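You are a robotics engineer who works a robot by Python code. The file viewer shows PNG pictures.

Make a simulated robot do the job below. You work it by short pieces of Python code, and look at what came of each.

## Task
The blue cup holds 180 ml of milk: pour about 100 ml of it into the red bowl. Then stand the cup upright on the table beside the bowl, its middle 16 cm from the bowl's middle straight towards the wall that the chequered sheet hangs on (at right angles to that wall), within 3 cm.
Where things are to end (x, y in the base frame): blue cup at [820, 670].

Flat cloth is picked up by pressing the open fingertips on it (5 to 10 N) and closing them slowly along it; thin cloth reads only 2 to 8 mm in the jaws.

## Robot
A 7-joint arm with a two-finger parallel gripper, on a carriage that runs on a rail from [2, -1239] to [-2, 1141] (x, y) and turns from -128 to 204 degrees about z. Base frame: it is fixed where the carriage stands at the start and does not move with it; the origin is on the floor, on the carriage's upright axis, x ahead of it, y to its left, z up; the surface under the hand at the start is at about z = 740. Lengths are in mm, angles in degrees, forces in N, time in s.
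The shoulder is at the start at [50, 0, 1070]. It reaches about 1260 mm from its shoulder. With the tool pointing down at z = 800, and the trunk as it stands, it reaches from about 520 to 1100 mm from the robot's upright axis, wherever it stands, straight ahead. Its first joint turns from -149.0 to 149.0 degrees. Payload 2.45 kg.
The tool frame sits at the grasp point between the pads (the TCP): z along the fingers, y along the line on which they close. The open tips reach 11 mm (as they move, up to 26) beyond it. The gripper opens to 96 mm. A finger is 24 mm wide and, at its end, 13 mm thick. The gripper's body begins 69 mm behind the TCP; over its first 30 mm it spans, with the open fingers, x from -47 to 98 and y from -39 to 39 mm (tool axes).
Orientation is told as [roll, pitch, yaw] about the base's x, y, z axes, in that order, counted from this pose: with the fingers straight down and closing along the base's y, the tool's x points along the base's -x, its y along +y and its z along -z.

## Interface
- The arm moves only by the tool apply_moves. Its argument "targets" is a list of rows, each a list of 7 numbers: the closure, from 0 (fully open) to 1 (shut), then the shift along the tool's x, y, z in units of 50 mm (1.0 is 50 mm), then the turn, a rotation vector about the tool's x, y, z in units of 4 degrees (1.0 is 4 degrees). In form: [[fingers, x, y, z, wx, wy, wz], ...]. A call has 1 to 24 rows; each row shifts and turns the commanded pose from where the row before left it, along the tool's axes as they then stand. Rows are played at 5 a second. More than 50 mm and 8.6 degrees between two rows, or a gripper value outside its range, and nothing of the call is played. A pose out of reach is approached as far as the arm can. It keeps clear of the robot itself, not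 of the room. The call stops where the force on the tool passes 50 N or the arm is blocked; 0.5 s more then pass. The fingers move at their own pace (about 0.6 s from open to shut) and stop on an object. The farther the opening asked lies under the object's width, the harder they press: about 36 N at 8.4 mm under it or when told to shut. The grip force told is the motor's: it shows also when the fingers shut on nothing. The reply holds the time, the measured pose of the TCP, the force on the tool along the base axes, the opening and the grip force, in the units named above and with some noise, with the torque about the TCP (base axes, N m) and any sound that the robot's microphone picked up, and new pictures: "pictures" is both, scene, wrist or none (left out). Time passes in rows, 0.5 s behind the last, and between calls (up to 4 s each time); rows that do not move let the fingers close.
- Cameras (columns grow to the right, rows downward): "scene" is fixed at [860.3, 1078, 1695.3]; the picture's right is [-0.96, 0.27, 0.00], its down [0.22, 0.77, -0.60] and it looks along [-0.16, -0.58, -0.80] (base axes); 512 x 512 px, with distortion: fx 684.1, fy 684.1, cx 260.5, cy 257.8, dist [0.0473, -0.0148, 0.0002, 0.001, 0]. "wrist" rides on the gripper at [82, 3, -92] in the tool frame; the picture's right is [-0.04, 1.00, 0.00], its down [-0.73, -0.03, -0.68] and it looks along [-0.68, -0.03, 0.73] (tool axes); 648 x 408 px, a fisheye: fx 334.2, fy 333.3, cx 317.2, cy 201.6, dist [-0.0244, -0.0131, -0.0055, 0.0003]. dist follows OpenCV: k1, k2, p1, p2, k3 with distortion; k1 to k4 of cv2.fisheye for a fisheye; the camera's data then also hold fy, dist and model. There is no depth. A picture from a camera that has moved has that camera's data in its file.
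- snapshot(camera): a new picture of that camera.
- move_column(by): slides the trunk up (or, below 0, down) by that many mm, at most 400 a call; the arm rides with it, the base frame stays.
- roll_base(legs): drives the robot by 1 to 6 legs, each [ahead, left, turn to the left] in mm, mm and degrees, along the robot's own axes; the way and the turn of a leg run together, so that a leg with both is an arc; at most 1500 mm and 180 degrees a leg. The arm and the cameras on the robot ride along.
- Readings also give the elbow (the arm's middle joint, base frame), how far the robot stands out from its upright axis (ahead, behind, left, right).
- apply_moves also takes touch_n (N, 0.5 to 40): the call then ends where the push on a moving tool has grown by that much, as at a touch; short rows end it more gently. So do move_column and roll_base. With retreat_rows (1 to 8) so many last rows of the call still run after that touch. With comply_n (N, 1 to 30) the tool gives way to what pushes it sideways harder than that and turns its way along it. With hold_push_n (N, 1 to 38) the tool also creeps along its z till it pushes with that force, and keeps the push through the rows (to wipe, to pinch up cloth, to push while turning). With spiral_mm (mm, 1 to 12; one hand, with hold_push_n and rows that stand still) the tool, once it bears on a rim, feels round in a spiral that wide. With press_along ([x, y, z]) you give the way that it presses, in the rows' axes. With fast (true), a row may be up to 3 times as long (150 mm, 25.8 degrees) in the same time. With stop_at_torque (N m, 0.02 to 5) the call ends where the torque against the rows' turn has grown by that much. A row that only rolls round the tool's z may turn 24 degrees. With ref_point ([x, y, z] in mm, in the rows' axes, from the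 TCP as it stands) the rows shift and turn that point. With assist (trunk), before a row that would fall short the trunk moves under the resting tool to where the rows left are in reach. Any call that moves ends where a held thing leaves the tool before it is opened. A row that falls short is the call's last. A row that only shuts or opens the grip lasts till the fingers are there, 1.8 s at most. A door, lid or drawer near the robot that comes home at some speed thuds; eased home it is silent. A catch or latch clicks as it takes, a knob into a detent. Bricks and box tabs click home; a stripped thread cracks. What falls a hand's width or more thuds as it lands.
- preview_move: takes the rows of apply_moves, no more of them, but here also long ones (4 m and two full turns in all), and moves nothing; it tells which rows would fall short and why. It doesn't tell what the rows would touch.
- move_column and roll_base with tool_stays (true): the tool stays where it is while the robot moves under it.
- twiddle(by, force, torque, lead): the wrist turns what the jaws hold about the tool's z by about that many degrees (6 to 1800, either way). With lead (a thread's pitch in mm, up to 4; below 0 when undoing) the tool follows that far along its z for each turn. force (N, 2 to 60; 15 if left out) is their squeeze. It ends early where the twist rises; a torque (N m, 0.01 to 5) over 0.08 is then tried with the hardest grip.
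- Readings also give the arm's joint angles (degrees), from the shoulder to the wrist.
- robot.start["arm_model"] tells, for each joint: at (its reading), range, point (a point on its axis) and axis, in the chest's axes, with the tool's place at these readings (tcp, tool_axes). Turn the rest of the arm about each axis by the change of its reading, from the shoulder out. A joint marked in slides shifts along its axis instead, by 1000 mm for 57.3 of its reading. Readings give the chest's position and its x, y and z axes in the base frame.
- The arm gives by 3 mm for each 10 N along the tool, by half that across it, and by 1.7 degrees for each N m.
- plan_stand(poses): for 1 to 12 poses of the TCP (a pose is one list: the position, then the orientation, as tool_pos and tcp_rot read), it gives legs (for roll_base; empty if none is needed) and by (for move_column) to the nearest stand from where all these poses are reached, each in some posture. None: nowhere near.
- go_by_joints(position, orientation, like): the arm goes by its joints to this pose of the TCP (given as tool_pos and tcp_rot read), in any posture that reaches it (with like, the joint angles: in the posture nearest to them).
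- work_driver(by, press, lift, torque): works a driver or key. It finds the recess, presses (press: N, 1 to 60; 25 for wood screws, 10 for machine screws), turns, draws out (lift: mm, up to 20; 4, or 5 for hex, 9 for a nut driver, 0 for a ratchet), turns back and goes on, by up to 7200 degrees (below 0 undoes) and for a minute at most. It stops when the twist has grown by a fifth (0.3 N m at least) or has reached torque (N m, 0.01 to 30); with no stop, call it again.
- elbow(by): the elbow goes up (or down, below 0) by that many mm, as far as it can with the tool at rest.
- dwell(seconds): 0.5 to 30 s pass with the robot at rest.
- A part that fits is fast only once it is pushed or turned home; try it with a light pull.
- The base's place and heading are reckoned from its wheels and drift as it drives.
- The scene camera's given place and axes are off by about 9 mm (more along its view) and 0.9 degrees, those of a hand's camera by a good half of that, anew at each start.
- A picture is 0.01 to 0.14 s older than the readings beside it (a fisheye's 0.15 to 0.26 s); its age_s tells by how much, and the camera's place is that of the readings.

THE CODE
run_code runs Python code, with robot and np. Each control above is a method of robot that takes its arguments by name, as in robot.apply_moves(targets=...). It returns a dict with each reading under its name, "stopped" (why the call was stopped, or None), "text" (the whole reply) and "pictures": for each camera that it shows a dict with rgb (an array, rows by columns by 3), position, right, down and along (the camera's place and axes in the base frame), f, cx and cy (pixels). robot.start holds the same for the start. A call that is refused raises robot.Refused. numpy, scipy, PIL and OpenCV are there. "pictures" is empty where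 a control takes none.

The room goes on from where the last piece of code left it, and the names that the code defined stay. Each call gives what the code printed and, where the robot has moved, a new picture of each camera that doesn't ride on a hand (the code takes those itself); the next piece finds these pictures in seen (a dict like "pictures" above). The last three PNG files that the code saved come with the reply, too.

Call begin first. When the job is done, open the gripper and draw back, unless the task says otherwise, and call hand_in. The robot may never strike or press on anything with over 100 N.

Request:
begin()

```text
The code runs in /workdir/runs/start0.
t: 0.0
tool_pos: [717.4, 119.5, 1115.7]
tcp_rot: [0.0, 0.0, -0.1]
force: [-0.9, 0.3, -0.3]
ft_torque: [0.0, -0.02, 0.0]
finger_gap: 96.1
finger_force: 0.1
joint angles: [-10.2, 111.2, 8.2, 7.1, 0.0, -111.2, 10.2]
elbow: [623.6, 101.9, 1298.0]
trunk travel left (down, up): [-575.0, 135.0]
robot x, y, heading: [0.7, -2.1, 0.2]
stands out: [765.0, 267.0, 1352.0, 1449.0]
chest position: [0.2, -0.4, 1071.0]
chest axes: [[1.0, 0.0, 0.0], [0.0, 1.0, 0.0], [0.0, 0.0, 1.0]]
at 0 s; pictures: scene
```

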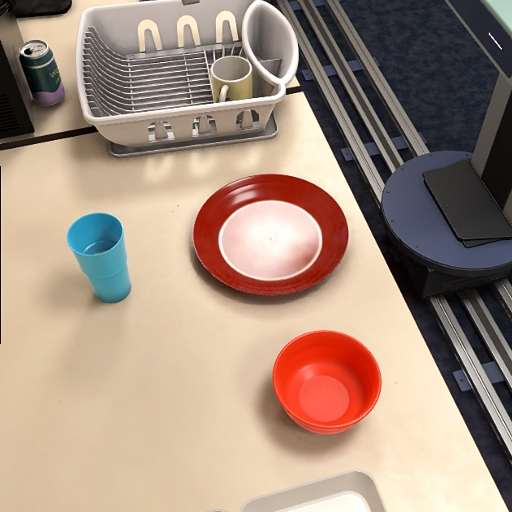

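```python
import pprint
s=robot.start
for k,v in s.items():
    if k!='pictures': print(k, ':', v)
for k,p in s['pictures'].items():
    print(k,{a:b for a,b in p.items() if a!='rgb'})
from PIL import Image
r=robot.snapshot(camera='wrist')
p=r['pictures']['wrist']
print({a:b for a,b in p.items() if a!='rgb'})
Image.fromarray(p['rgb']).save('w.png')
Image.fromarray(s['pictures']['scene']['rgb']).resize((1280,1280),Image.LANCZOS).save('s.png')
```

```text
stopped : None
text : t: 0.0
tool_pos: [717.4, 119.5, 1115.7]
tcp_rot: [0.0, 0.0, -0.1]
force: [-0.9, 0.3, -0.3]
ft_torque: [0.0, -0.02, 0.0]
finger_gap: 96.1
finger_force: 0.1
joint angles: [-10.2, 111.2, 8.2, 7.1, 0.0, -111.2, 10.2]
elbow: [623.6, 101.9, 1298.0]
trunk travel left (down, up): [-575.0, 135.0]
robot x, y, heading: [0.7, -2.1, 0.2]
stands out: [765.0, 267.0, 1352.0, 1449.0]
chest position: [0.2, -0.4, 1071.0]
chest axes: [[1.0, 0.0, 0.0], [0.0, 1.0, 0.0], [0.0, 0.0, 1.0]]
t : 0.0
tool_pos : [717.4, 119.5, 1115.7]
tcp_rot : [0.0, 0.0, -0.1]
force : [-0.9, 0.3, -0.3]
ft_torque : [0.0, -0.02, 0.0]
finger_gap : 96.1
finger_force : 0.1
joint angles : [-10.2, 111.2, 8.2, 7.1, 0.0, -111.2, 10.2]
elbow : [623.6, 101.9, 1298.0]
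trunk travel left (down, up) : [-575.0, 135.0]
robot x, y, heading : [0.7, -2.1, 0.2]
stands out : [765.0, 267.0, 1352.0, 1449.0]
chest position : [0.2, -0.4, 1071.0]
chest axes : [[1.0, 0.0, 0.0], [0.0, 1.0, 0.0], [0.0, 0.0, 1.0]]
arm_model : {'at': [-10.16, 111.17, 8.23, 7.09, 0.0, -111.17, 10.16], 'range': [[-147.0, 147.0], [38.0, 138.0], [0.0, 17.0], [0.0, 17.0], [-164.0, 164.0], [-115.0, 115.0], [-172.0, 172.0]], 'point': [[50.0, 0.0, -130.0], [50.0, 0.0, 0.0], [494.0, 79.6, 174.7], [625.9, 103.2, 226.6], [625.9, 103.2, 226.6], [717.7, 119.7, 262.8], [717.7, 119.7, 197.8]], 'axis': [[0.0, 0.0, -1.0], [0.1764, -0.9843, 0.0], [0.9179, 0.1645, 0.3612], [0.9179, 0.1645, 0.3612], [0.9179, 0.1645, 0.3612], [0.1764, -0.9843, 0.0], [0.0001, 0.0, -1.0]], 'slides': [False, False, True, True, False, False, False], 'tcp': [717.7, 119.7, 46.2], 'tool_axes': [[-1.0, -0.0001, -0.0001], [-0.0001, 1.0, 0.0], [0.0001, 0.0, -1.0]]}
scene {'position': array([ 860.3, 1078. , 1695.3]), 'right': array([-0.9618,  0.2739,  0.    ]), 'down': array([ 0.2189,  0.7688, -0.6009]), 'along': array([-0.1646, -0.5779, -0.7993]), 'f': 684.1, 'cx': 260.5, 'cy': 257.8, 'fy': 684.1, 'dist': array([ 0.0473, -0.0148,  0.0002,  0.001 ,  0.    ]), 'model': 'radial', 'age_s': 0.051}
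wrist {'position': array([ 636.1,  122.2, 1208.3]), 'right': array([4.080e-02, 9.992e-01, 1.000e-04]), 'down': array([ 0.7336, -0.0299,  0.6788]), 'along': array([ 0.6783, -0.0277, -0.7343]), 'f': 334.2, 'cx': 317.2, 'cy': 201.6, 'fy': 333.3, 'dist': array([-0.0244, -0.0131, -0.0055,  0.0003]), 'model': 'fisheye', 'age_s': 0.237}
{'position': array([ 636.1,  122.2, 1208.3]), 'right': array([4.080e-02, 9.992e-01, 1.000e-04]), 'down': array([ 0.7336, -0.0299,  0.6788]), 'along': array([ 0.6783, -0.0277, -0.7343]), 'f': 334.2, 'cx': 317.2, 'cy': 201.6, 'fy': 333.3, 'dist': array([-0.0244, -0.0131, -0.0055,  0.0003]), 'model': 'fisheye', 'age_s': 0.237}
at 0 s; pictures: w.png, s.png
```

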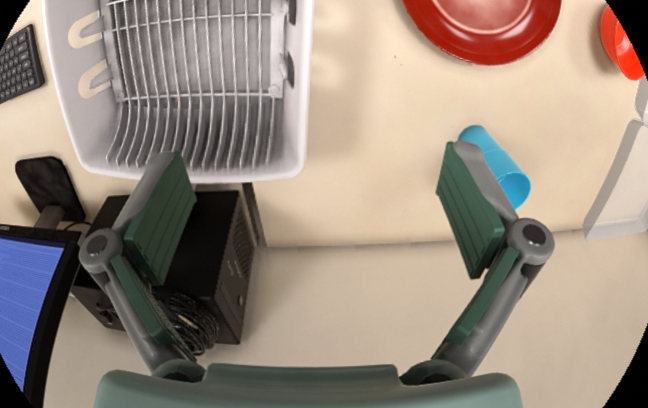

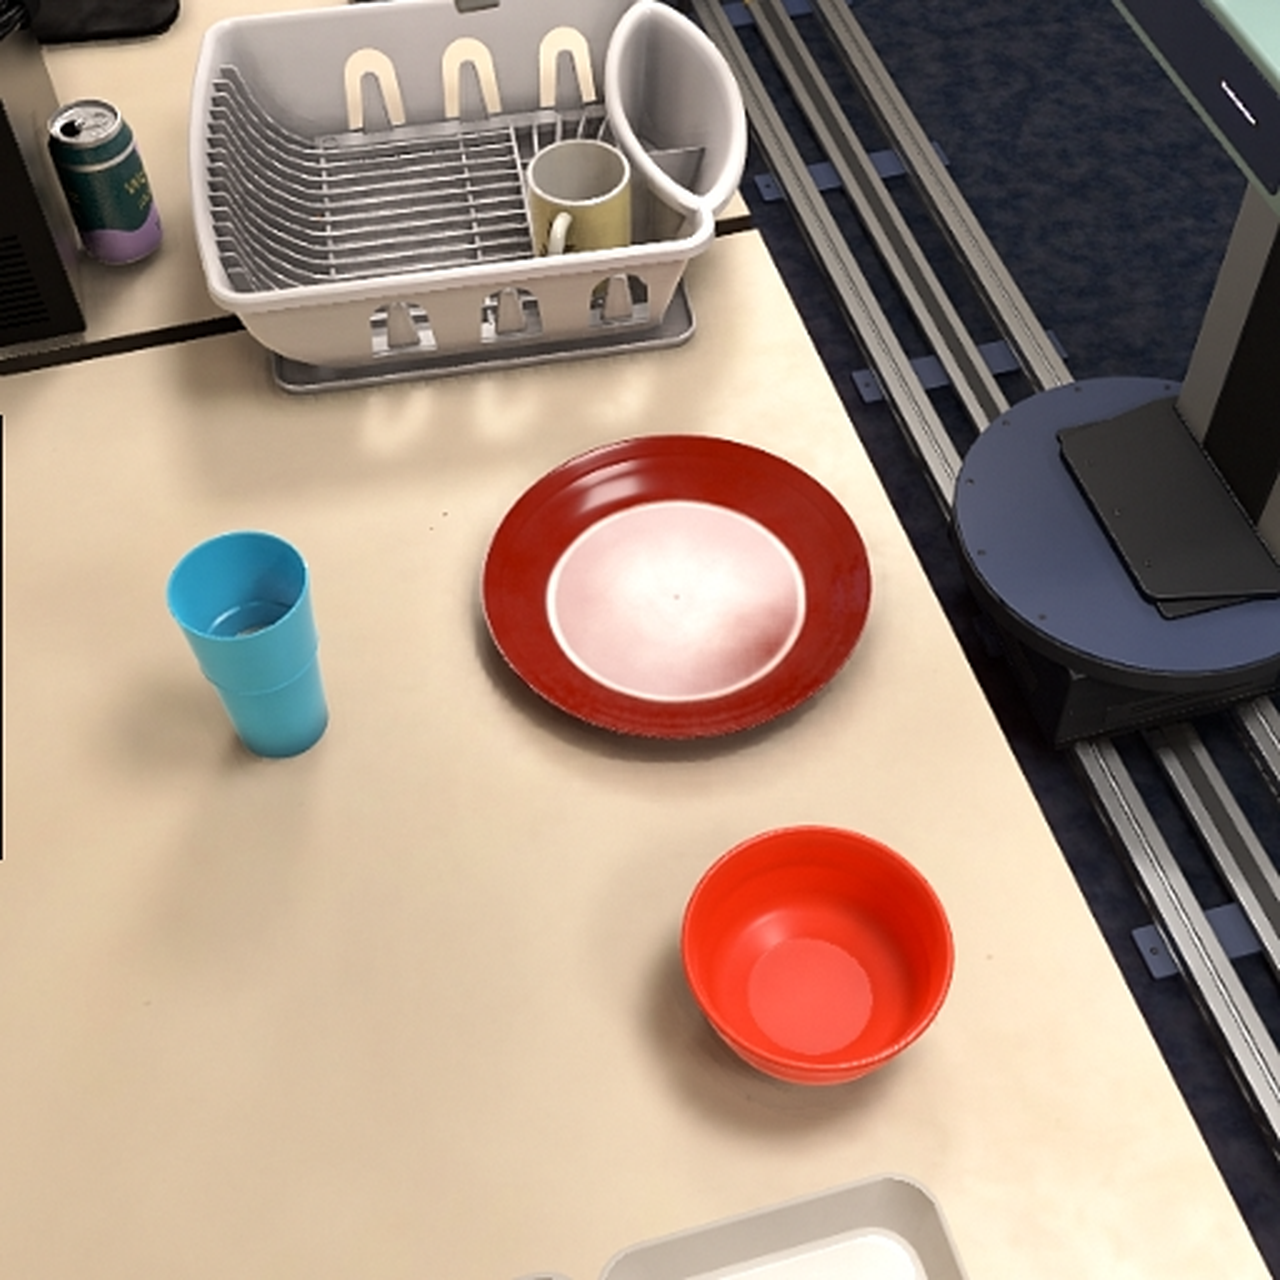

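```python
import cv2
from scipy.spatial.transform import Rotation as Rot
np.set_printoptions(precision=2,suppress=True,linewidth=160)
def K(p): return np.array([[p['f'],0,p['cx']],[0,p['fy'],p['cy']],[0,0,1.]])
def Rc(p): return np.stack([p['right'],p['down'],p['along']],1)
def rays(p,uv):
    uv=np.array(uv,float).reshape(-1,1,2)
    if p['model']=='fisheye': n=cv2.fisheye.undistortPoints(uv,K(p),np.array(p['dist']))
    else: n=cv2.undistortPoints(uv,K(p),np.array(p['dist']))
    n=n.reshape(-1,2); d=np.c_[n,np.ones(len(n))]@Rc(p).T
    return d/np.linalg.norm(d,axis=1)[:,None]
def onz(p,uv,z):
    d=rays(p,uv); t=(z-p['position'][2])/d[:,2]
    return p['position']+d*t[:,None]
def proj(p,X):
    X=np.array(X,float).reshape(-1,3); c=(X-p['position'])@Rc(p)
    if p['model']=='fisheye':
        r=np.hypot(c[:,0],c[:,1]); th=np.arctan2(r,c[:,2]); k=p['dist']
        td=th*(1+k[0]*th**2+k[1]*th**4+k[2]*th**6+k[3]*th**8)
        return np.c_[p['f']*td*c[:,0]/r+p['cx'],p['fy']*td*c[:,1]/r+p['cy']]
    return cv2.projectPoints(c,np.zeros(3),np.zeros(3),K(p),np.array(p['dist']))[0].reshape(-1,2)
S0=s['pictures']['scene']; W0=p
def sc(uv): return (np.array(uv,float)+0.5)/2.5-0.5
print('cup base',onz(S0,sc([[284,720],[238,725],[328,716],[284,756]]),740))
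for z in (860,880,900): print('cup rim',z,onz(S0,sc([[238,585],[167,595],[308,575],[245,532],[232,640]]),z))
for z in (800,820,840): print('bowl rim',z,onz(S0,sc([[817,947],[682,940],[953,955],[812,825],[822,1069]]),z))
print('bowl base',onz(S0,sc([[810,996],[748,996],[872,996]]),745))
print('plate',onz(S0,sc([[677,590],[483,590],[872,585],[680,738]]),760))
print('tray',onz(S0,sc([[900,1175],[620,1250]]),780))
print('table edge',onz(S0,sc([[760,232],[1265,1275]]),740))
print('cup from wrist',onz(W0,[[473,137]],740),onz(W0,[[514,190]],880))
print('wall line',onz(W0,[[270,247],[560,232]],740))
```

```text
cup base [[919.98 379.95 740.  ]
 [950.28 375.53 740.  ]
 [890.94 384.84 740.  ]
 [924.3  408.88 740.  ]]
cup rim 860 [[924.77 357.63 860.  ]
 [968.18 353.63 860.  ]
 [881.46 361.52 860.  ]
 [914.57 315.11 860.  ]
 [934.08 399.88 860.  ]]
cup rim 880 [[923.22 374.88 880.  ]
 [965.6  370.97 880.  ]
 [880.95 378.68 880.  ]
 [913.27 333.38 880.  ]
 [932.32 416.12 880.  ]]
cup rim 900 [[921.68 392.13 900.  ]
 [963.02 388.32 900.  ]
 [880.44 395.83 900.  ]
 [911.97 351.64 900.  ]
 [930.55 432.36 900.  ]]
bowl rim 800 [[644.05 666.31 800.  ]
 [717.73 640.8  800.  ]
 [570.59 692.26 800.  ]
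 [619.99 588.39 800.  ]
 [665.91 736.95 800.  ]]
bowl rim 820 [[648.88 675.5  820.  ]
 [720.91 650.56 820.  ]
 [577.07 700.88 820.  ]
 [625.35 599.33 820.  ]
 [670.25 744.57 820.  ]]
bowl rim 840 [[653.71 684.7  840.  ]
 [724.1  660.33 840.  ]
 [583.54 709.49 840.  ]
 [630.72 610.27 840.  ]
 [674.6  752.19 840.  ]]
bowl base [[645.55 670.53 745.  ]
 [681.39 660.4  745.  ]
 [609.74 680.63 745.  ]]
plate [[637.56 359.96 760.  ]
 [768.38 322.71 760.  ]
 [504.67 393.17 760.  ]
 [670.88 480.16 760.  ]]
tray [[641.09 797.5  780.  ]
 [797.23 794.73 780.  ]]
table edge [[454.77 -10.69 740.  ]
 [461.11 889.09 740.  ]]
cup from wrist [[924.84 384.73 740.  ]] [[927.82 402.61 880.  ]]
wall line [[1201.8    -5.69  740.  ]
 [1207.27  754.06  740.  ]]
at 0 s; pictures: none, as the robot has not moved
```

```python
R0=np.diag([-1.,1,-1])
def Rof(rpy): return Rot.from_euler('xyz',rpy,degrees=True).as_matrix()@R0
def rpyof(R): return Rot.from_matrix(R@R0.T).as_euler('xyz',degrees=True)
last=dict(s)
def upd(r,pr=True):
    global last
    if 'tool_pos' in r: last=r
    if pr: print('t',r.get('t'),'stop',r.get('stopped'),'pos',r.get('tool_pos'),'rot',r.get('tcp_rot'),'F',r.get('force'),'T',r.get('ft_torque'),'gap',r.get('finger_gap'),r.get('finger_force'),'q',r.get('joint angles'))
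    return r
def cur(): return np.array(last['tool_pos'],float),Rof(last['tcp_rot'])
def rows_between(poses,g):
    rows=[]
    for (p0,Ra),(p1,Rb) in zip(poses[:-1],poses[1:]):
        d=Ra.T@(p1-p0)/50; w=Rot.from_matrix(Ra.T@Rb).as_rotvec(degrees=True)/4
        rows.append([float(g),*map(float,d),*map(float,w)])
    return rows
def interp(p0,Ra,p1,Rb,step=30,astep=6,ease=False,n=None):
    w=Rot.from_matrix(Ra.T@Rb).as_rotvec()
    if n is None:
        n=max(1,int(np.ceil(max(np.linalg.norm(p1-p0)/step,np.degrees(np.linalg.norm(w))/astep)*(1.57 if ease else 1))))
    ts=np.linspace(0,1,n+1)
    if ease: ts=(1-np.cos(np.pi*ts))/2
    return [(p0+(p1-p0)*t,Ra@Rot.from_rotvec(w*t).as_matrix()) for t in ts]
def play(rows,**kw):
    for i in range(0,len(rows),24):
        r=upd(robot.apply_moves(targets=rows[i:i+24],**kw),pr=False)
        if r['stopped']: break
    upd(r); return r
G=0.0
def goto(p1=None,Rb=None,step=30,astep=6,ease=False,**kw):
    p0,Ra=cur()
    p1=p0 if p1 is None else np.array(p1,float); Rb=Ra if Rb is None else Rb
    return play(rows_between(interp(p0,Ra,p1,Rb,step,astep,ease),G),**kw)
shots={}
def snap(name,cam='wrist',scale=2,save=True):
    p=robot.snapshot(camera=cam)['pictures'][cam]; shots[name]=p
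    if save:
        im=Image.fromarray(p['rgb']); im.resize((im.width*scale,im.height*scale),Image.LANCZOS).save(name+'.png')
    return p
r=upd(robot.roll_base(legs=[[0,400,0]])); print(r['text'])
r=upd(robot.dwell(seconds=1))
snap('w1')
```

```text
t 2.6 stop None pos [715.1, 529.1, 1115.9] rot [0.0, -0.1, 0.7] F [0.3, 0.4, -0.1] T [0.02, -0.01, 0.01] gap 96.1 0.0 q [-10.2, 111.2, 8.2, 7.1, 0.0, -111.2, 10.2]
t: 2.6
tool_pos: [715.1, 529.1, 1115.9]
tcp_rot: [0.0, -0.1, 0.7]
force: [0.3, 0.4, -0.1]
ft_torque: [0.02, -0.01, 0.01]
finger_gap: 96.1
finger_force: 0.0
joint angles: [-10.2, 111.2, 8.2, 7.1, 0.0, -111.2, 10.2]
elbow: [624.8, 506.2, 1295.0]
trunk travel left (down, up): [-575.0, 135.0]
robot x, y, heading: [2.2, 402.6, 1.0]
stands out: [765.0, 267.0, 953.0, 1849.0]
chest position: [-1.1, 399.6, 1070.6]
chest axes: [[0.9999, 0.0119, 0.0001], [-0.0119, 0.9999, -0.0001], [-0.0001, 0.0001, 1.0]]
t 3.6 stop None pos [715.3, 530.0, 1115.7] rot [0.0, -0.1, 0.7] F [0.7, -0.2, 0.1] T [0.03, 0.01, 0.0] gap 96.1 0.0 q [-10.2, 111.2, 8.2, 7.1, 0.0, -111.2, 10.2]
at 4 s; pictures: scene, w1.png
```

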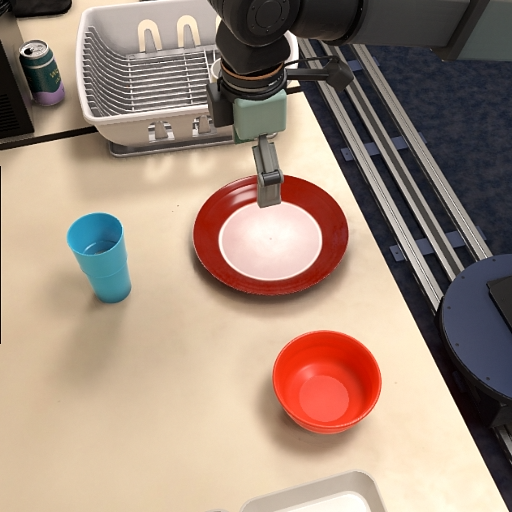

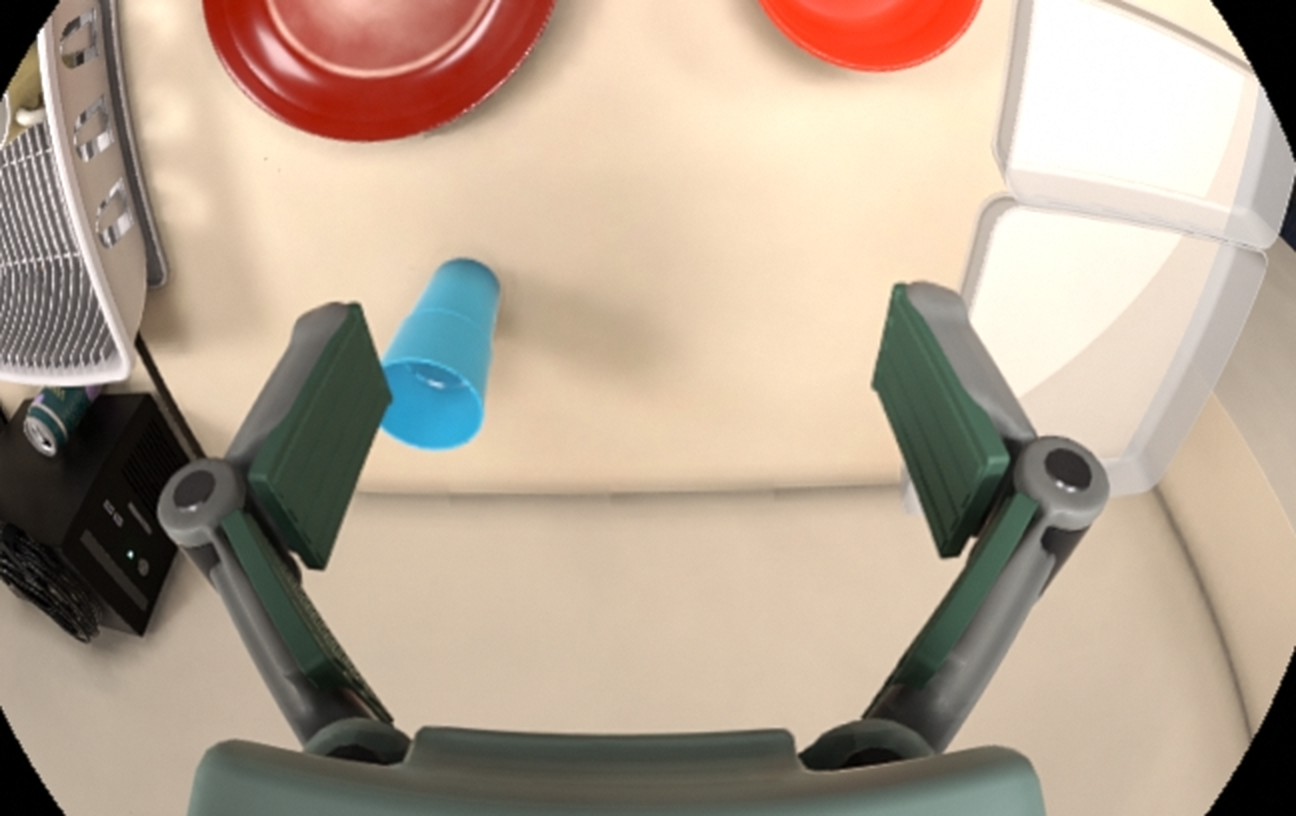

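```python
goto([780,520,1150],Rof([0,-50,0]))
upd(robot.dwell(seconds=0.6))
snap('w2')
```

```text
t 5.9 stop None pos [781.1, 517.8, 1150.8] rot [0.0, -49.7, 0.3] F [-0.3, -0.2, -0.7] T [0.01, 0.0, 0.03] gap 96.1 0.0 q [-10.9, 110.9, 5.1, 4.0, -9.8, -62.1, 12.0]
t 6.5 stop None pos [781.1, 517.8, 1150.8] rot [0.0, -49.7, 0.3] F [-0.1, 0.8, 0.8] T [-0.02, 0.01, -0.04] gap 96.1 0.0 q [-10.9, 110.9, 5.1, 4.0, -9.8, -62.0, 12.0]
at 7 s; pictures: scene, w2.png
```

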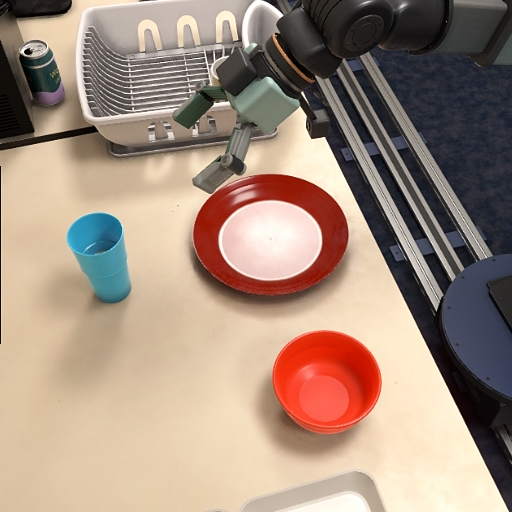

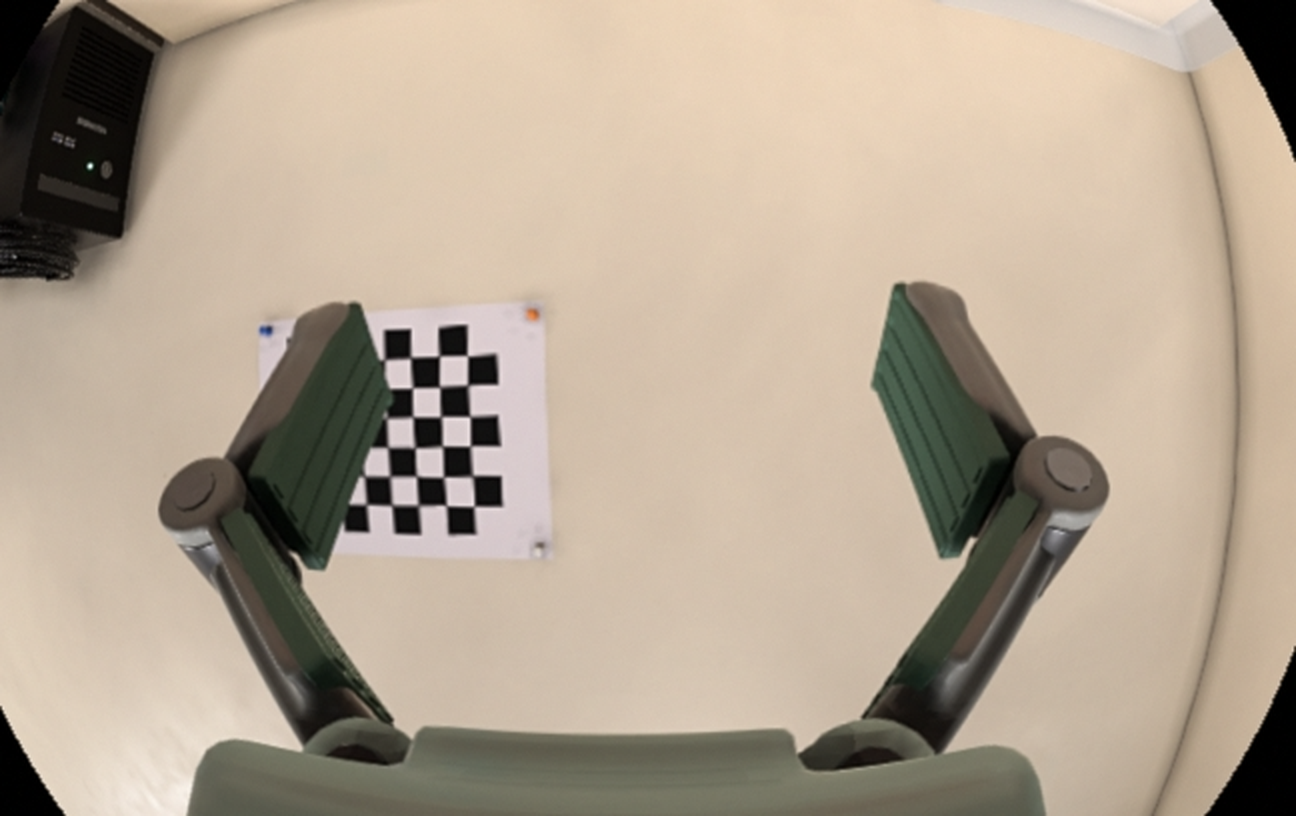

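```python
import time
for sec in (2,2,10,10,10,30,30):
    t0=time.time(); r=robot.dwell(seconds=sec); print(sec,r['force'],r['ft_torque'],round(time.time()-t0,1))
print(r['text']); upd(r)
```

```text
2 [-0.2, 0.7, 0.0] [-0.04, -0.01, 0.02] 0.8
2 [-0.7, 0.5, -0.3] [-0.02, 0.01, -0.03] 0.8
10 [0.2, 0.6, 0.0] [-0.01, 0.0, -0.03] 3.6
10 [0.0, 0.6, -0.1] [0.0, 0.01, 0.01] 3.7
10 [-0.1, -0.4, 0.2] [0.02, -0.02, -0.03] 3.7
30 [0.2, 0.6, 0.6] [-0.03, 0.0, -0.03] 10.8
30 [-0.1, 0.7, -0.5] [0.02, -0.02, 0.02] 11.0
t: 100.5
tool_pos: [781.0, 517.8, 1150.8]
tcp_rot: [0.0, -49.7, 0.3]
force: [-0.1, 0.7, -0.5]
mean force: [0.03, -0.01, 0.03]
ft_torque: [0.02, -0.02, 0.02]
finger_gap: 96.1
finger_force: 0.0
joint angles: [-10.9, 110.9, 5.1, 4.0, -9.8, -62.1, 12.0]
elbow: [524.9, 497.3, 1250.4]
trunk travel left (down, up): [-575.0, 135.0]
robot x, y, heading: [-1.9, 400.9, 0.6]
stands out: [799.0, 267.0, 952.0, 1850.0]
chest position: [-0.9, 400.1, 1070.6]
chest axes: [[0.9999, 0.0119, 0.0], [-0.0119, 0.9999, 0.0], [0.0, 0.0, 1.0]]
t 100.5 stop None pos [781.0, 517.8, 1150.8] rot [0.0, -49.7, 0.3] F [-0.1, 0.7, -0.5] T [0.02, -0.02, 0.02] gap 96.1 0.0 q [-10.9, 110.9, 5.1, 4.0, -9.8, -62.1, 12.0]
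at 101 s; pictures: scene
```

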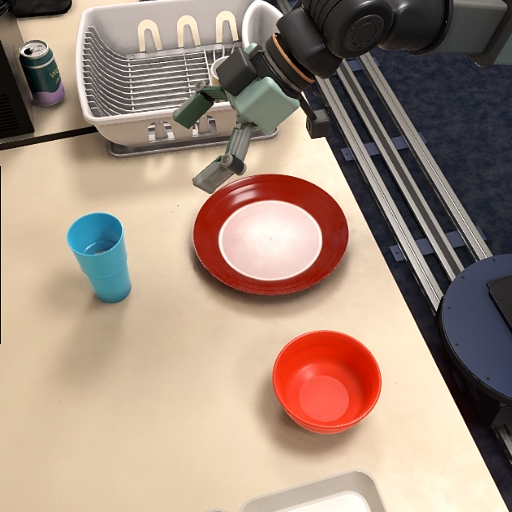

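```python
for sec in (1,1,1,3,3,3,3,10,10,10,10):
    r=robot.dwell(seconds=sec); print(sec,r.get('mean force'))
upd(r); print(list(r.keys()))
```

```text
1 [-0.01, 0.17, -0.12]
1 [0.1, -0.17, 0.08]
1 [0.12, 0.19, -0.1]
3 [0.01, 0.0, -0.05]
3 [0.2, -0.08, 0.05]
3 [-0.14, 0.01, -0.09]
3 [-0.09, -0.04, -0.1]
10 [0.0, 0.06, -0.06]
10 [-0.02, 0.08, 0.06]
10 [0.02, 0.01, -0.03]
10 [-0.07, 0.0, -0.12]
t 155.5 stop None pos [781.0, 517.7, 1150.8] rot [0.0, -49.7, 0.3] F [0.6, -0.3, 0.2] T [-0.01, -0.01, 0.0] gap 96.1 0.1 q [-10.9, 110.9, 5.1, 4.0, -9.8, -62.1, 12.0]
['stopped', 'text', 't', 'tool_pos', 'tcp_rot', 'force', 'mean force', 'ft_torque', 'finger_gap', 'finger_force', 'joint angles', 'elbow', 'trunk travel left (down, up)', 'robot x, y, heading', 'stands out', 'chest position', 'chest axes', 'pictures']
at 156 s; pictures: scene
```

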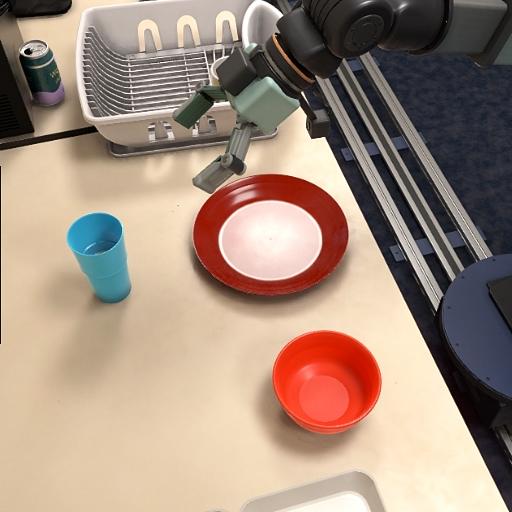

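```python
def Rt(az,pitch):
    a,p=np.radians([az,pitch])
    z=np.array([np.cos(p)*np.cos(a),np.cos(p)*np.sin(a),-np.sin(p)])
    x=np.array([np.sin(p)*np.cos(a),np.sin(p)*np.sin(a),np.cos(p)])
    return np.stack([x,np.cross(z,x),z],1)
print('rack rim',onz(S0,sc([[215,305],[712,240]]),870), onz(S0,sc([[280,390],[692,338]]),745))
p0,Ra=cur()
Rb=Rt(30,55)
print(Rot.from_matrix(Ra.T@Rb).as_rotvec(degrees=True))
poses=interp(p0,Ra,np.array([800,480,1120.]),Rb,30,7.5)
rows=rows_between(poses,0); print(len(rows))
print(robot.preview_move(targets=rows)['text'])
```

```text
rack rim [[905.02 107.45 870.  ]
 [546.47 136.24 870.  ]] [[875.72  71.57 745.  ]
 [549.31 103.07 745.  ]]
[ 19.92  27.81 154.42]
22
every row is in reach
at 156 s; pictures: scene
```

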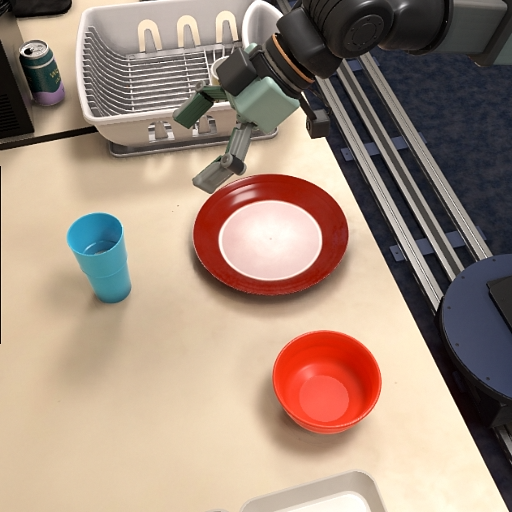

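```python
play(rows)
upd(robot.dwell(seconds=0.6)); snap('w3')
goto([915,378,985],Rt(30,47))
upd(robot.dwell(seconds=0.8)); snap('w4')
```

```text
t 160.4 stop None pos [799.3, 480.1, 1119.6] rot [0.3, 35.0, -150.2] F [-0.4, -0.8, -0.3] T [0.0, 0.03, 0.01] gap 96.1 0.2 q [-1.0, 109.5, 6.8, 5.8, 15.8, -78.2, 153.1]
t 161.0 stop None pos [799.4, 480.0, 1119.6] rot [0.4, 35.0, -150.1] F [0.2, -0.5, -0.2] T [0.03, -0.01, 0.03] gap 96.1 0.1 q [-1.0, 109.5, 6.8, 5.8, 15.8, -78.2, 153.0]
t 163.0 stop None pos [914.0, 377.5, 984.5] rot [-0.3, 42.7, -150.1] F [0.5, -0.3, 0.7] T [0.0, -0.03, 0.01] gap 96.1 0.0 q [8.2, 95.6, 8.7, 7.7, 28.0, -62.5, 136.8]
t 163.8 stop None pos [913.8, 377.6, 984.5] rot [-0.3, 42.6, -150.2] F [0.0, 0.7, 0.7] T [-0.01, 0.0, -0.01] gap 96.1 0.0 q [8.2, 95.6, 8.7, 7.7, 27.9, -62.5, 136.9]
at 164 s; pictures: scene, w3.png, w4.png
```

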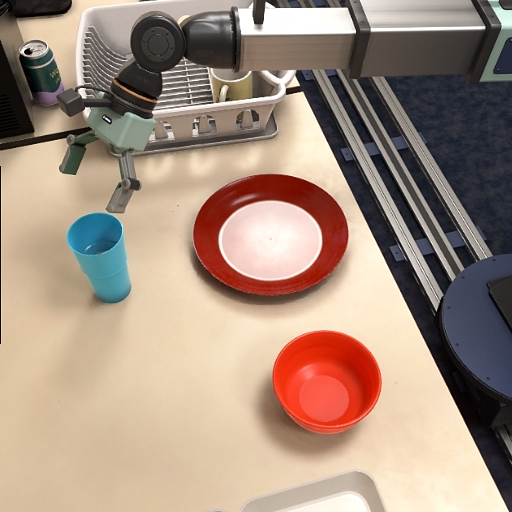

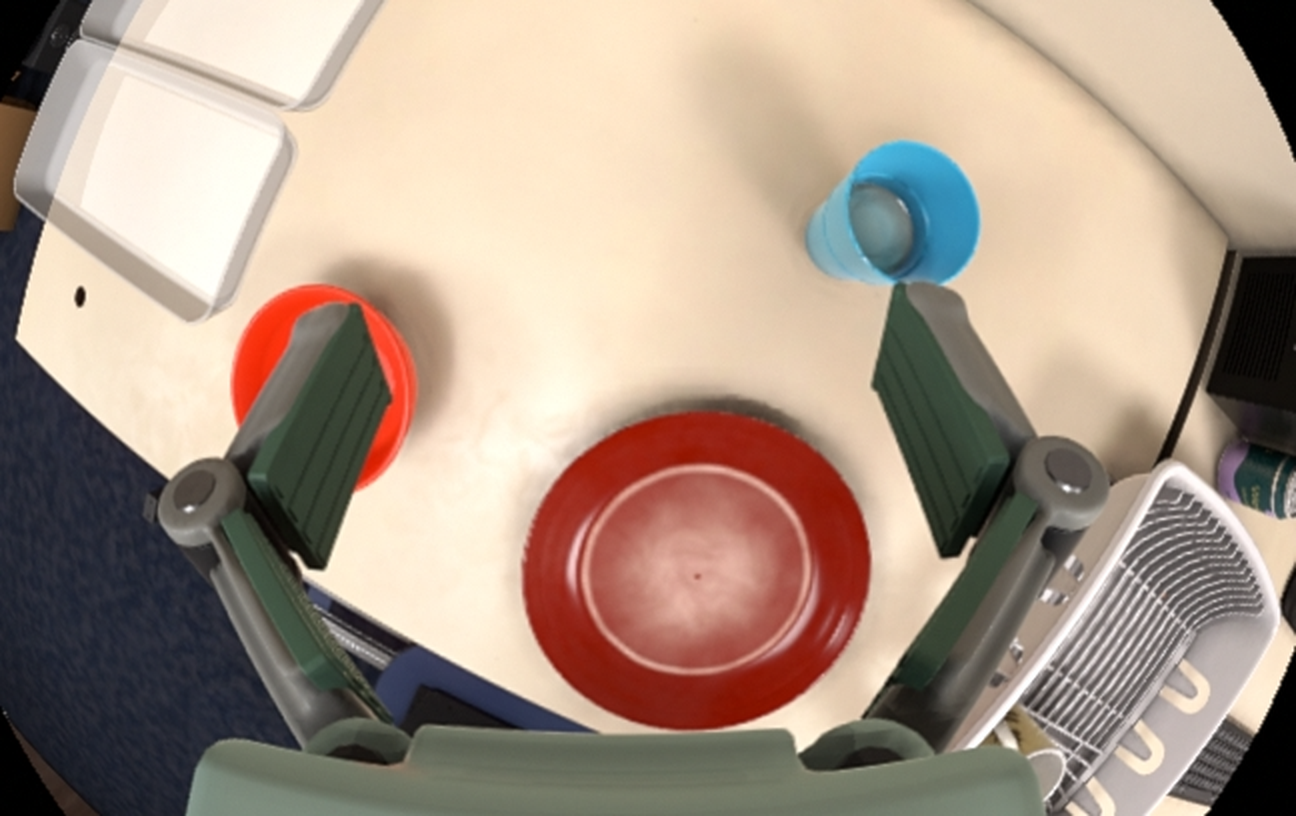

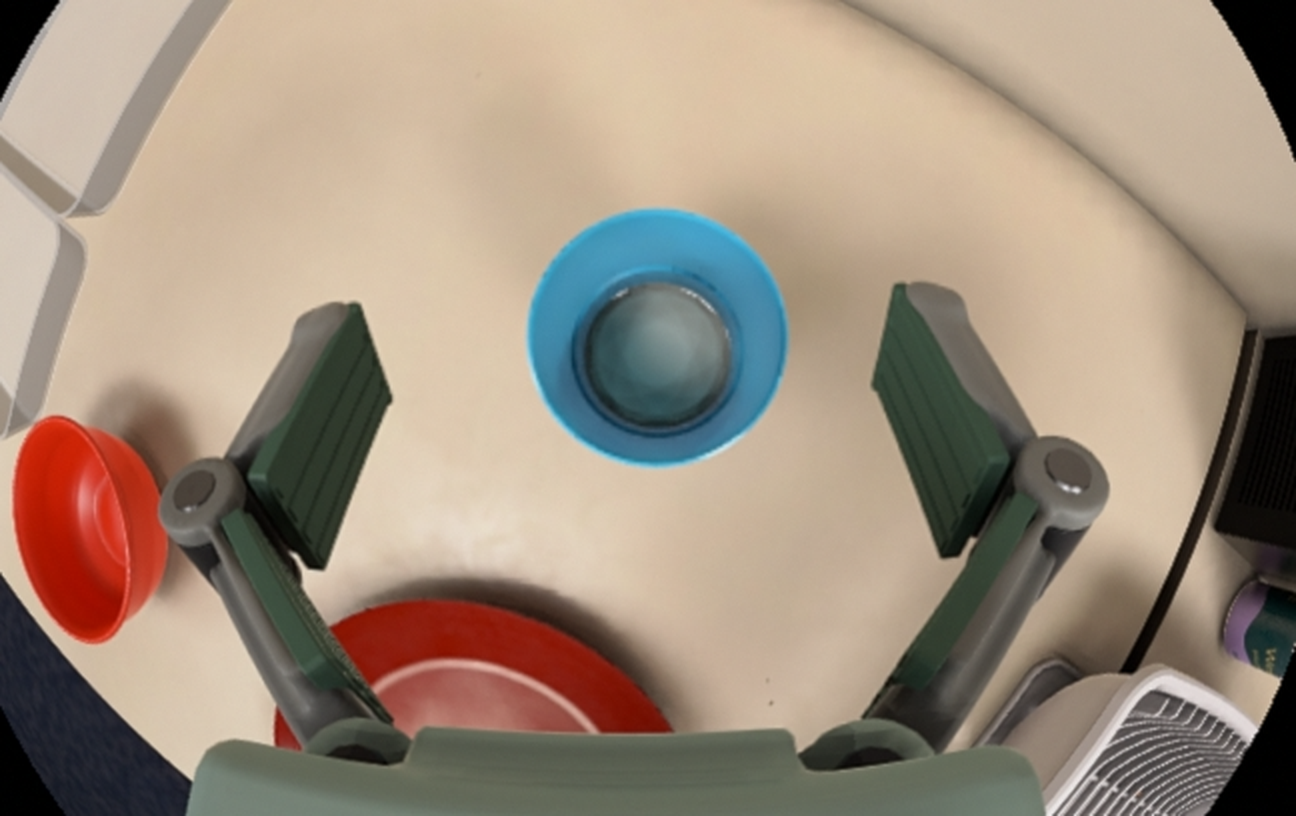

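```python
goto([780,560,1030],Rt(60,50))
goto([655,660,970],Rt(75,50))
upd(robot.dwell(seconds=0.8)); snap('w5')
goto([650,560,920],Rt(85,20))
upd(robot.dwell(seconds=0.8)); snap('w6')
goto([800,420,930],Rt(30,15))
upd(robot.dwell(seconds=0.8)); snap('w7',save=False)
goto([825,337,880],Rt(25,5))
upd(robot.dwell(seconds=0.8)); snap('w8')
```

```text
t 166.2 stop None pos [780.9, 561.3, 1031.2] rot [0.5, 40.7, -119.7] F [-0.1, 0.7, 0.2] T [0.05, -0.01, 0.01] gap 96.1 0.1 q [-2.6, 100.7, 6.6, 5.6, 33.7, -77.6, 122.7]
t 167.8 stop None pos [652.9, 660.2, 968.5] rot [-0.1, 39.9, -105.1] F [0.0, 0.2, -0.9] T [0.02, -0.01, -0.02] gap 96.1 0.0 q [-11.8, 96.3, 4.0, 3.1, 35.6, -77.9, 115.7]
t 168.6 stop None pos [653.2, 660.2, 968.7] rot [-0.2, 40.0, -105.2] F [-0.6, 0.2, 0.3] T [-0.02, -0.01, -0.03] gap 96.1 0.1 q [-11.7, 96.3, 4.0, 3.2, 35.7, -78.0, 115.7]
t 170.3 stop None pos [649.9, 559.2, 921.4] rot [-0.2, 69.7, -95.1] F [-0.7, -0.4, -0.2] T [0.03, -0.01, 0.02] gap 96.1 0.1 q [5.1, 82.8, 4.1, 3.3, 70.0, -87.0, 83.5]
t 171.1 stop None pos [649.9, 559.2, 921.3] rot [-0.3, 69.6, -95.0] F [0.0, -0.5, 0.1] T [-0.02, 0.01, 0.01] gap 96.1 0.1 q [5.0, 82.8, 4.1, 3.3, 69.9, -87.0, 83.5]
t 173.6 stop None pos [801.5, 420.9, 930.1] rot [-1.5, 75.0, -151.5] F [1.1, 0.3, 0.7] T [-0.02, 0.01, 0.0] gap 96.1 0.0 q [9.2, 81.6, 3.9, 3.1, 76.5, -38.4, 95.8]
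t 174.4 stop None pos [801.3, 421.2, 930.1] rot [-1.2, 75.0, -151.2] F [-0.5, -0.2, 1.1] T [-0.03, -0.03, -0.03] gap 96.1 0.0 q [9.1, 81.6, 3.9, 3.1, 76.5, -38.3, 95.7]
t 175.9 stop None pos [825.6, 335.5, 878.8] rot [1.1, 85.1, -154.1] F [0.8, -0.2, 0.0] T [0.01, 0.0, -0.01] gap 96.1 0.0 q [15.7, 74.0, 5.1, 4.3, 101.3, -40.6, 71.0]
t 176.7 stop None pos [825.6, 335.7, 878.6] rot [1.4, 85.0, -154.0] F [0.2, -0.3, 0.0] T [0.01, -0.02, -0.01] gap 96.1 0.1 q [15.7, 74.0, 5.1, 4.3, 101.3, -40.4, 71.0]
at 177 s; pictures: scene, w5.png, w6.png, w8.png
```

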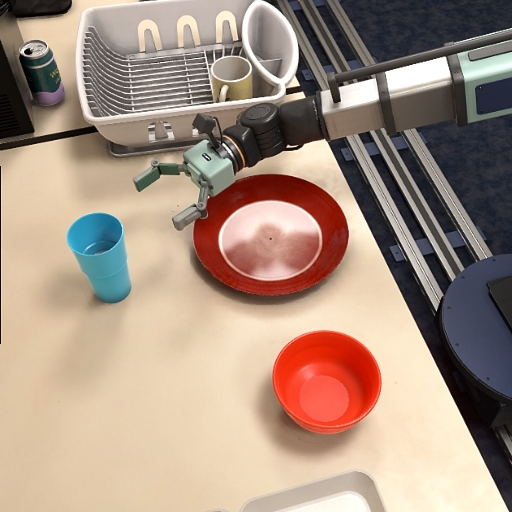

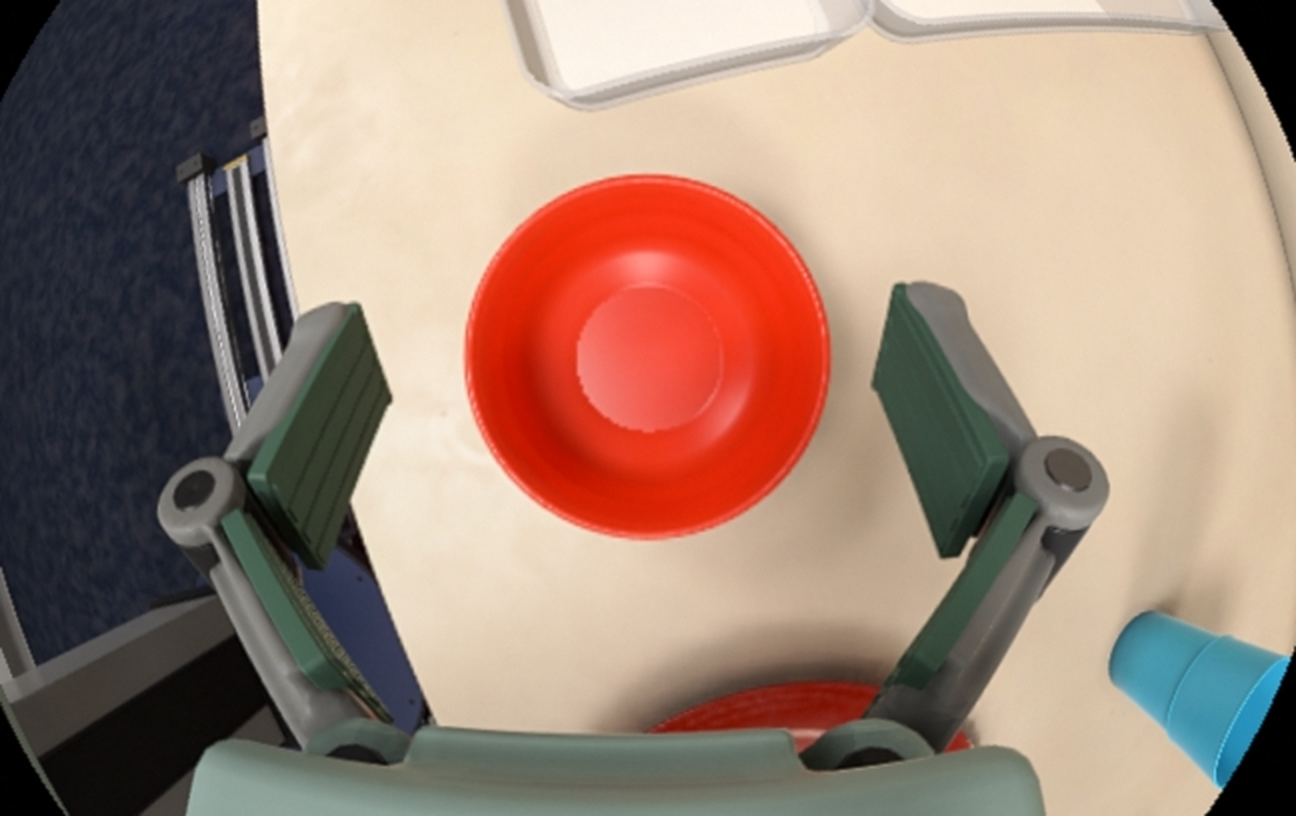

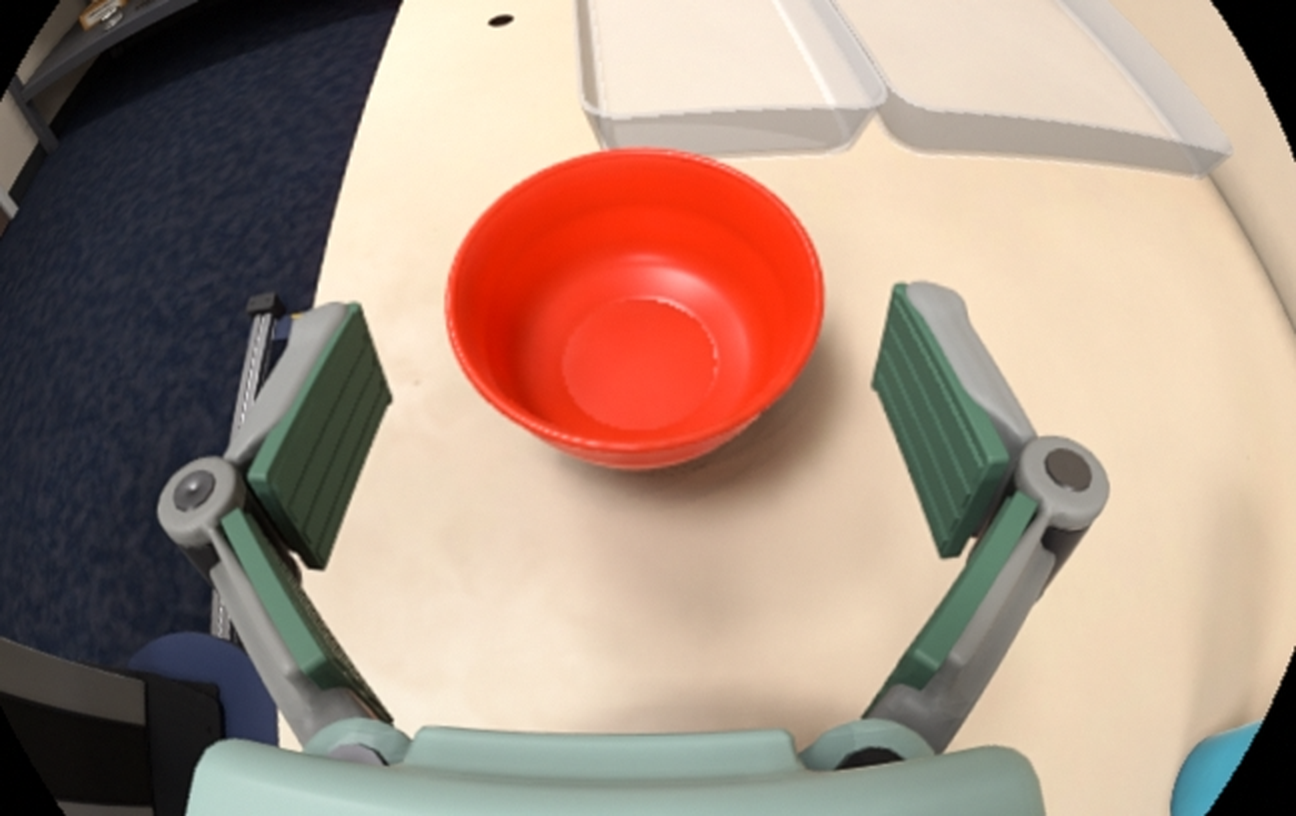

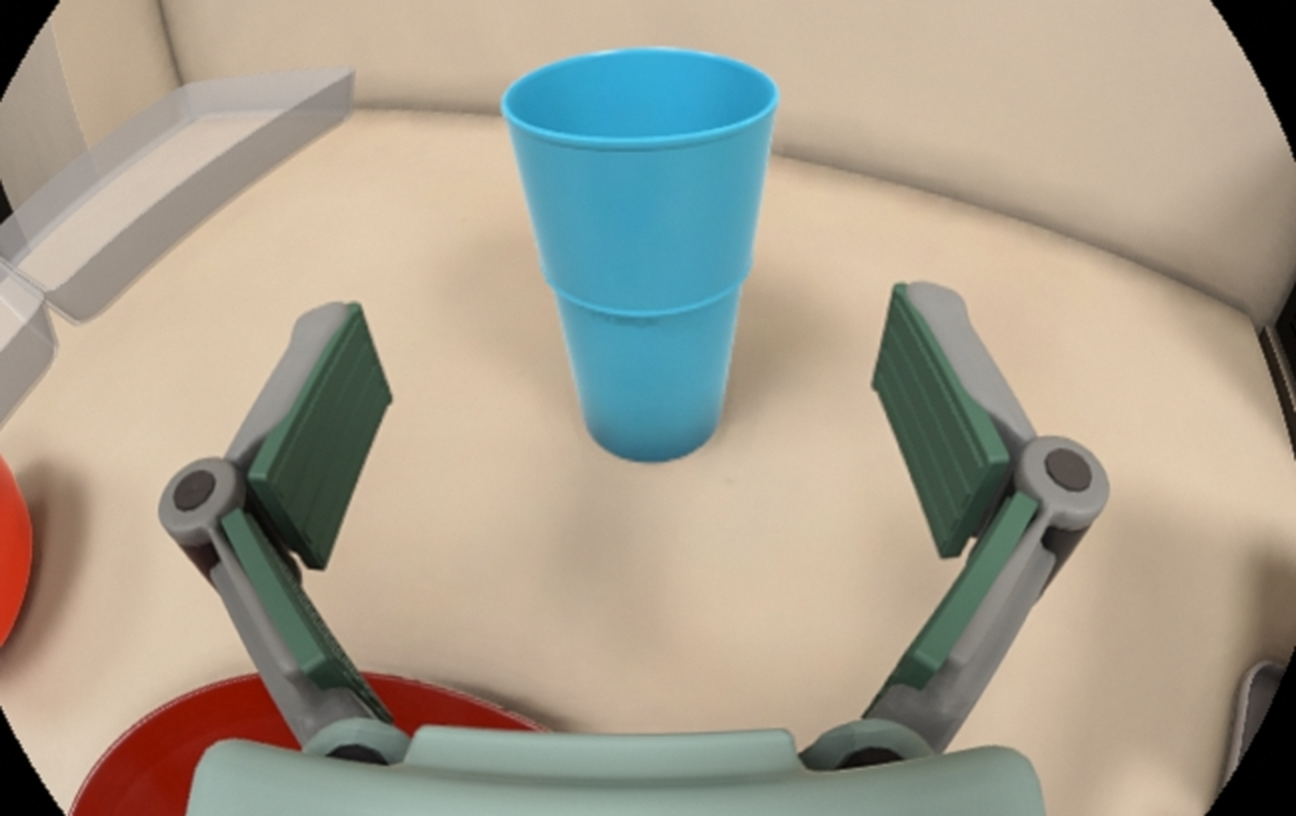

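```python
from scipy.optimize import least_squares
def contour(p,kind):
    im=cv2.resize(p['rgb'],None,fx=4,fy=4,interpolation=cv2.INTER_CUBIC).astype(float)
    R_,G_,B_=im[...,0],im[...,1],im[...,2]
    if kind=='cup': m=(B_-R_)>30
    else: m=((R_-G_)>115)&(R_>150)
    n,lab,st,ce=cv2.connectedComponentsWithStats(m.astype(np.uint8))
    return lab,st,ce
def get_contour(p,kind,X):
    lab,st,ce=contour(p,kind)
    u=proj(p,X)[0]*4
    cand=[i for i in range(1,len(st)) if st[i,4]>3000]
    i=min(cand,key=lambda i:np.hypot(*(ce[i]-u)))
    c=max(cv2.findContours((lab==i).astype(np.uint8),cv2.RETR_EXTERNAL,cv2.CHAIN_APPROX_NONE)[0],key=len)[:,0,:]
    c=(c+0.5)/4-0.5
    return c[::max(1,len(c)//90)]
def circ(cx,cy,z,r,n=72):
    a=np.linspace(0,2*np.pi,n,endpoint=False); return np.c_[cx+r*np.cos(a),cy+r*np.sin(a),np.full(n,z)]
def sdist_hull(P,pts):
    from scipy.spatial import ConvexHull
    h=ConvexHull(P); return (pts@h.equations[:,:2].T+h.equations[:,2]).max(1)
def adj(p,d):
    q=dict(p); R=Rc(p); q['position']=p['position']+R@d[:3]
    R2=R@Rot.from_rotvec(np.radians(d[3:6])).as_matrix(); q['right'],q['down'],q['along']=R2.T; return q
shots['S0']=S0
cupviews={k:get_contour(shots[k],'cup',[922,382,820]) for k in ['w1','w3','w4','w5','w7','w8','S0']}
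c=cupviews['w1']; cupviews['w1']=c[c[:,0]>198]
c=cupviews['w3']; cupviews['w3']=c[c[:,1]<138]
c=cupviews['w5']; cupviews['w5']=c[c[:,0]<600]
bowlviews={k:get_contour(shots[k],'bowl',[650,672,800]) for k in ['w1','w3','w4','w5','w6','S0']}
c=bowlviews['w1']; bowlviews['w1']=c[c[:,1]>4]
c=bowlviews['w3']; bowlviews['w3']=c[(c[:,0]<135)&(c[:,1]<190)]
c=bowlviews['w4']; bowlviews['w4']=c[(c[:,0]<25)]
c=bowlviews['w6']; bowlviews['w6']=c[(c[:,1]<190)]
c=bowlviews['S0']; bowlviews['S0']=c[(c[:,1]<395)]
def cupsd(q,x,pts):
    cx,cy,z0,r0,z1,r1,r2,z3,r3=x
    A=proj(q,np.r_[circ(cx,cy,z0,r0),circ(cx,cy,z1,r1)]); B=proj(q,np.r_[circ(cx,cy,z1,r2),circ(cx,cy,z3,r3)])
    return np.minimum(sdist_hull(A,pts),sdist_hull(B,pts))
def res(x,show=False):
    out=[]
    for k,c in cupviews.items():
        q=adj(shots[k],x[19:25] if k=='S0' else x[13:19]); e=cupsd(q,x[:9],c); out.append(e)
        if show: print('cup',k,len(e),e.mean().round(2),e.std().round(2))
    for k,c in bowlviews.items():
        q=adj(shots[k],x[19:25] if k=='S0' else x[13:19]); e=sdist_hull(proj(q,circ(*x[9:13])),c); out.append(e)
        if show: print('bowl',k,len(e),e.mean().round(2),e.std().round(2))
    out+= [x[13:16]/2,x[16:19]/0.25,x[19:22]/5,x[22:25]/0.5,[(x[2]-740)/2]]
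    return np.concatenate(out)
x0=np.r_[922,382,740,29,820,35,37,885,42, 650,672,820,76,np.zeros(12)]
sol=least_squares(res,x0,loss='soft_l1',diff_step=None,x_scale=1.0)
X=sol.x; res(X,True); print(X[:9],X[9:13],X[13:19],X[19:])
tiles=[]
for k in ['w4','w7','w8','w6']:
    q=adj(shots[k],X[13:19]); im=cv2.resize(q['rgb'],None,fx=1.5,fy=1.5,interpolation=cv2.INTER_CUBIC)
    cx,cy,z0,r0,z1,r1,r2,z3,r3=X[:9]
    for C in [circ(cx,cy,z0,r0),circ(cx,cy,z1,r2),circ(cx,cy,z3,r3),circ(*X[9:13])]:
        for u in proj(q,C): cv2.circle(im,tuple(int(round(v)) for v in (u+.5)*1.5-.5),1,(0,0,0),-1)
    tiles.append(im)
Image.fromarray(np.vstack([np.hstack(tiles[:2]),np.hstack(tiles[2:])])).save('fit.png')
```

```text
cup w1 73 0.52 2.32
cup w3 70 -0.05 2.53
cup w4 101 -7.13 10.73
cup w5 45 0.41 1.01
cup w7 92 -5.61 14.5
cup w8 91 3.35 4.86
cup S0 100 -0.04 1.05
bowl w1 47 -0.08 1.11
bowl w3 11 -1.75 5.05
bowl w4 34 -3.59 2.46
bowl w5 91 0.17 0.43
bowl w6 60 -0.05 1.14
bowl S0 56 0.21 0.39
[944.53 379.86 721.85  29.16 808.55  33.82  37.12 876.32  38.62] [659.06 660.34 806.34  75.15] [ 7.05 22.55 18.67  2.96 -0.48 -1.84] [ 3.01 -5.16 17.69 -0.58 -1.35 -2.  ]
at 177 s; pictures: fit.png
```

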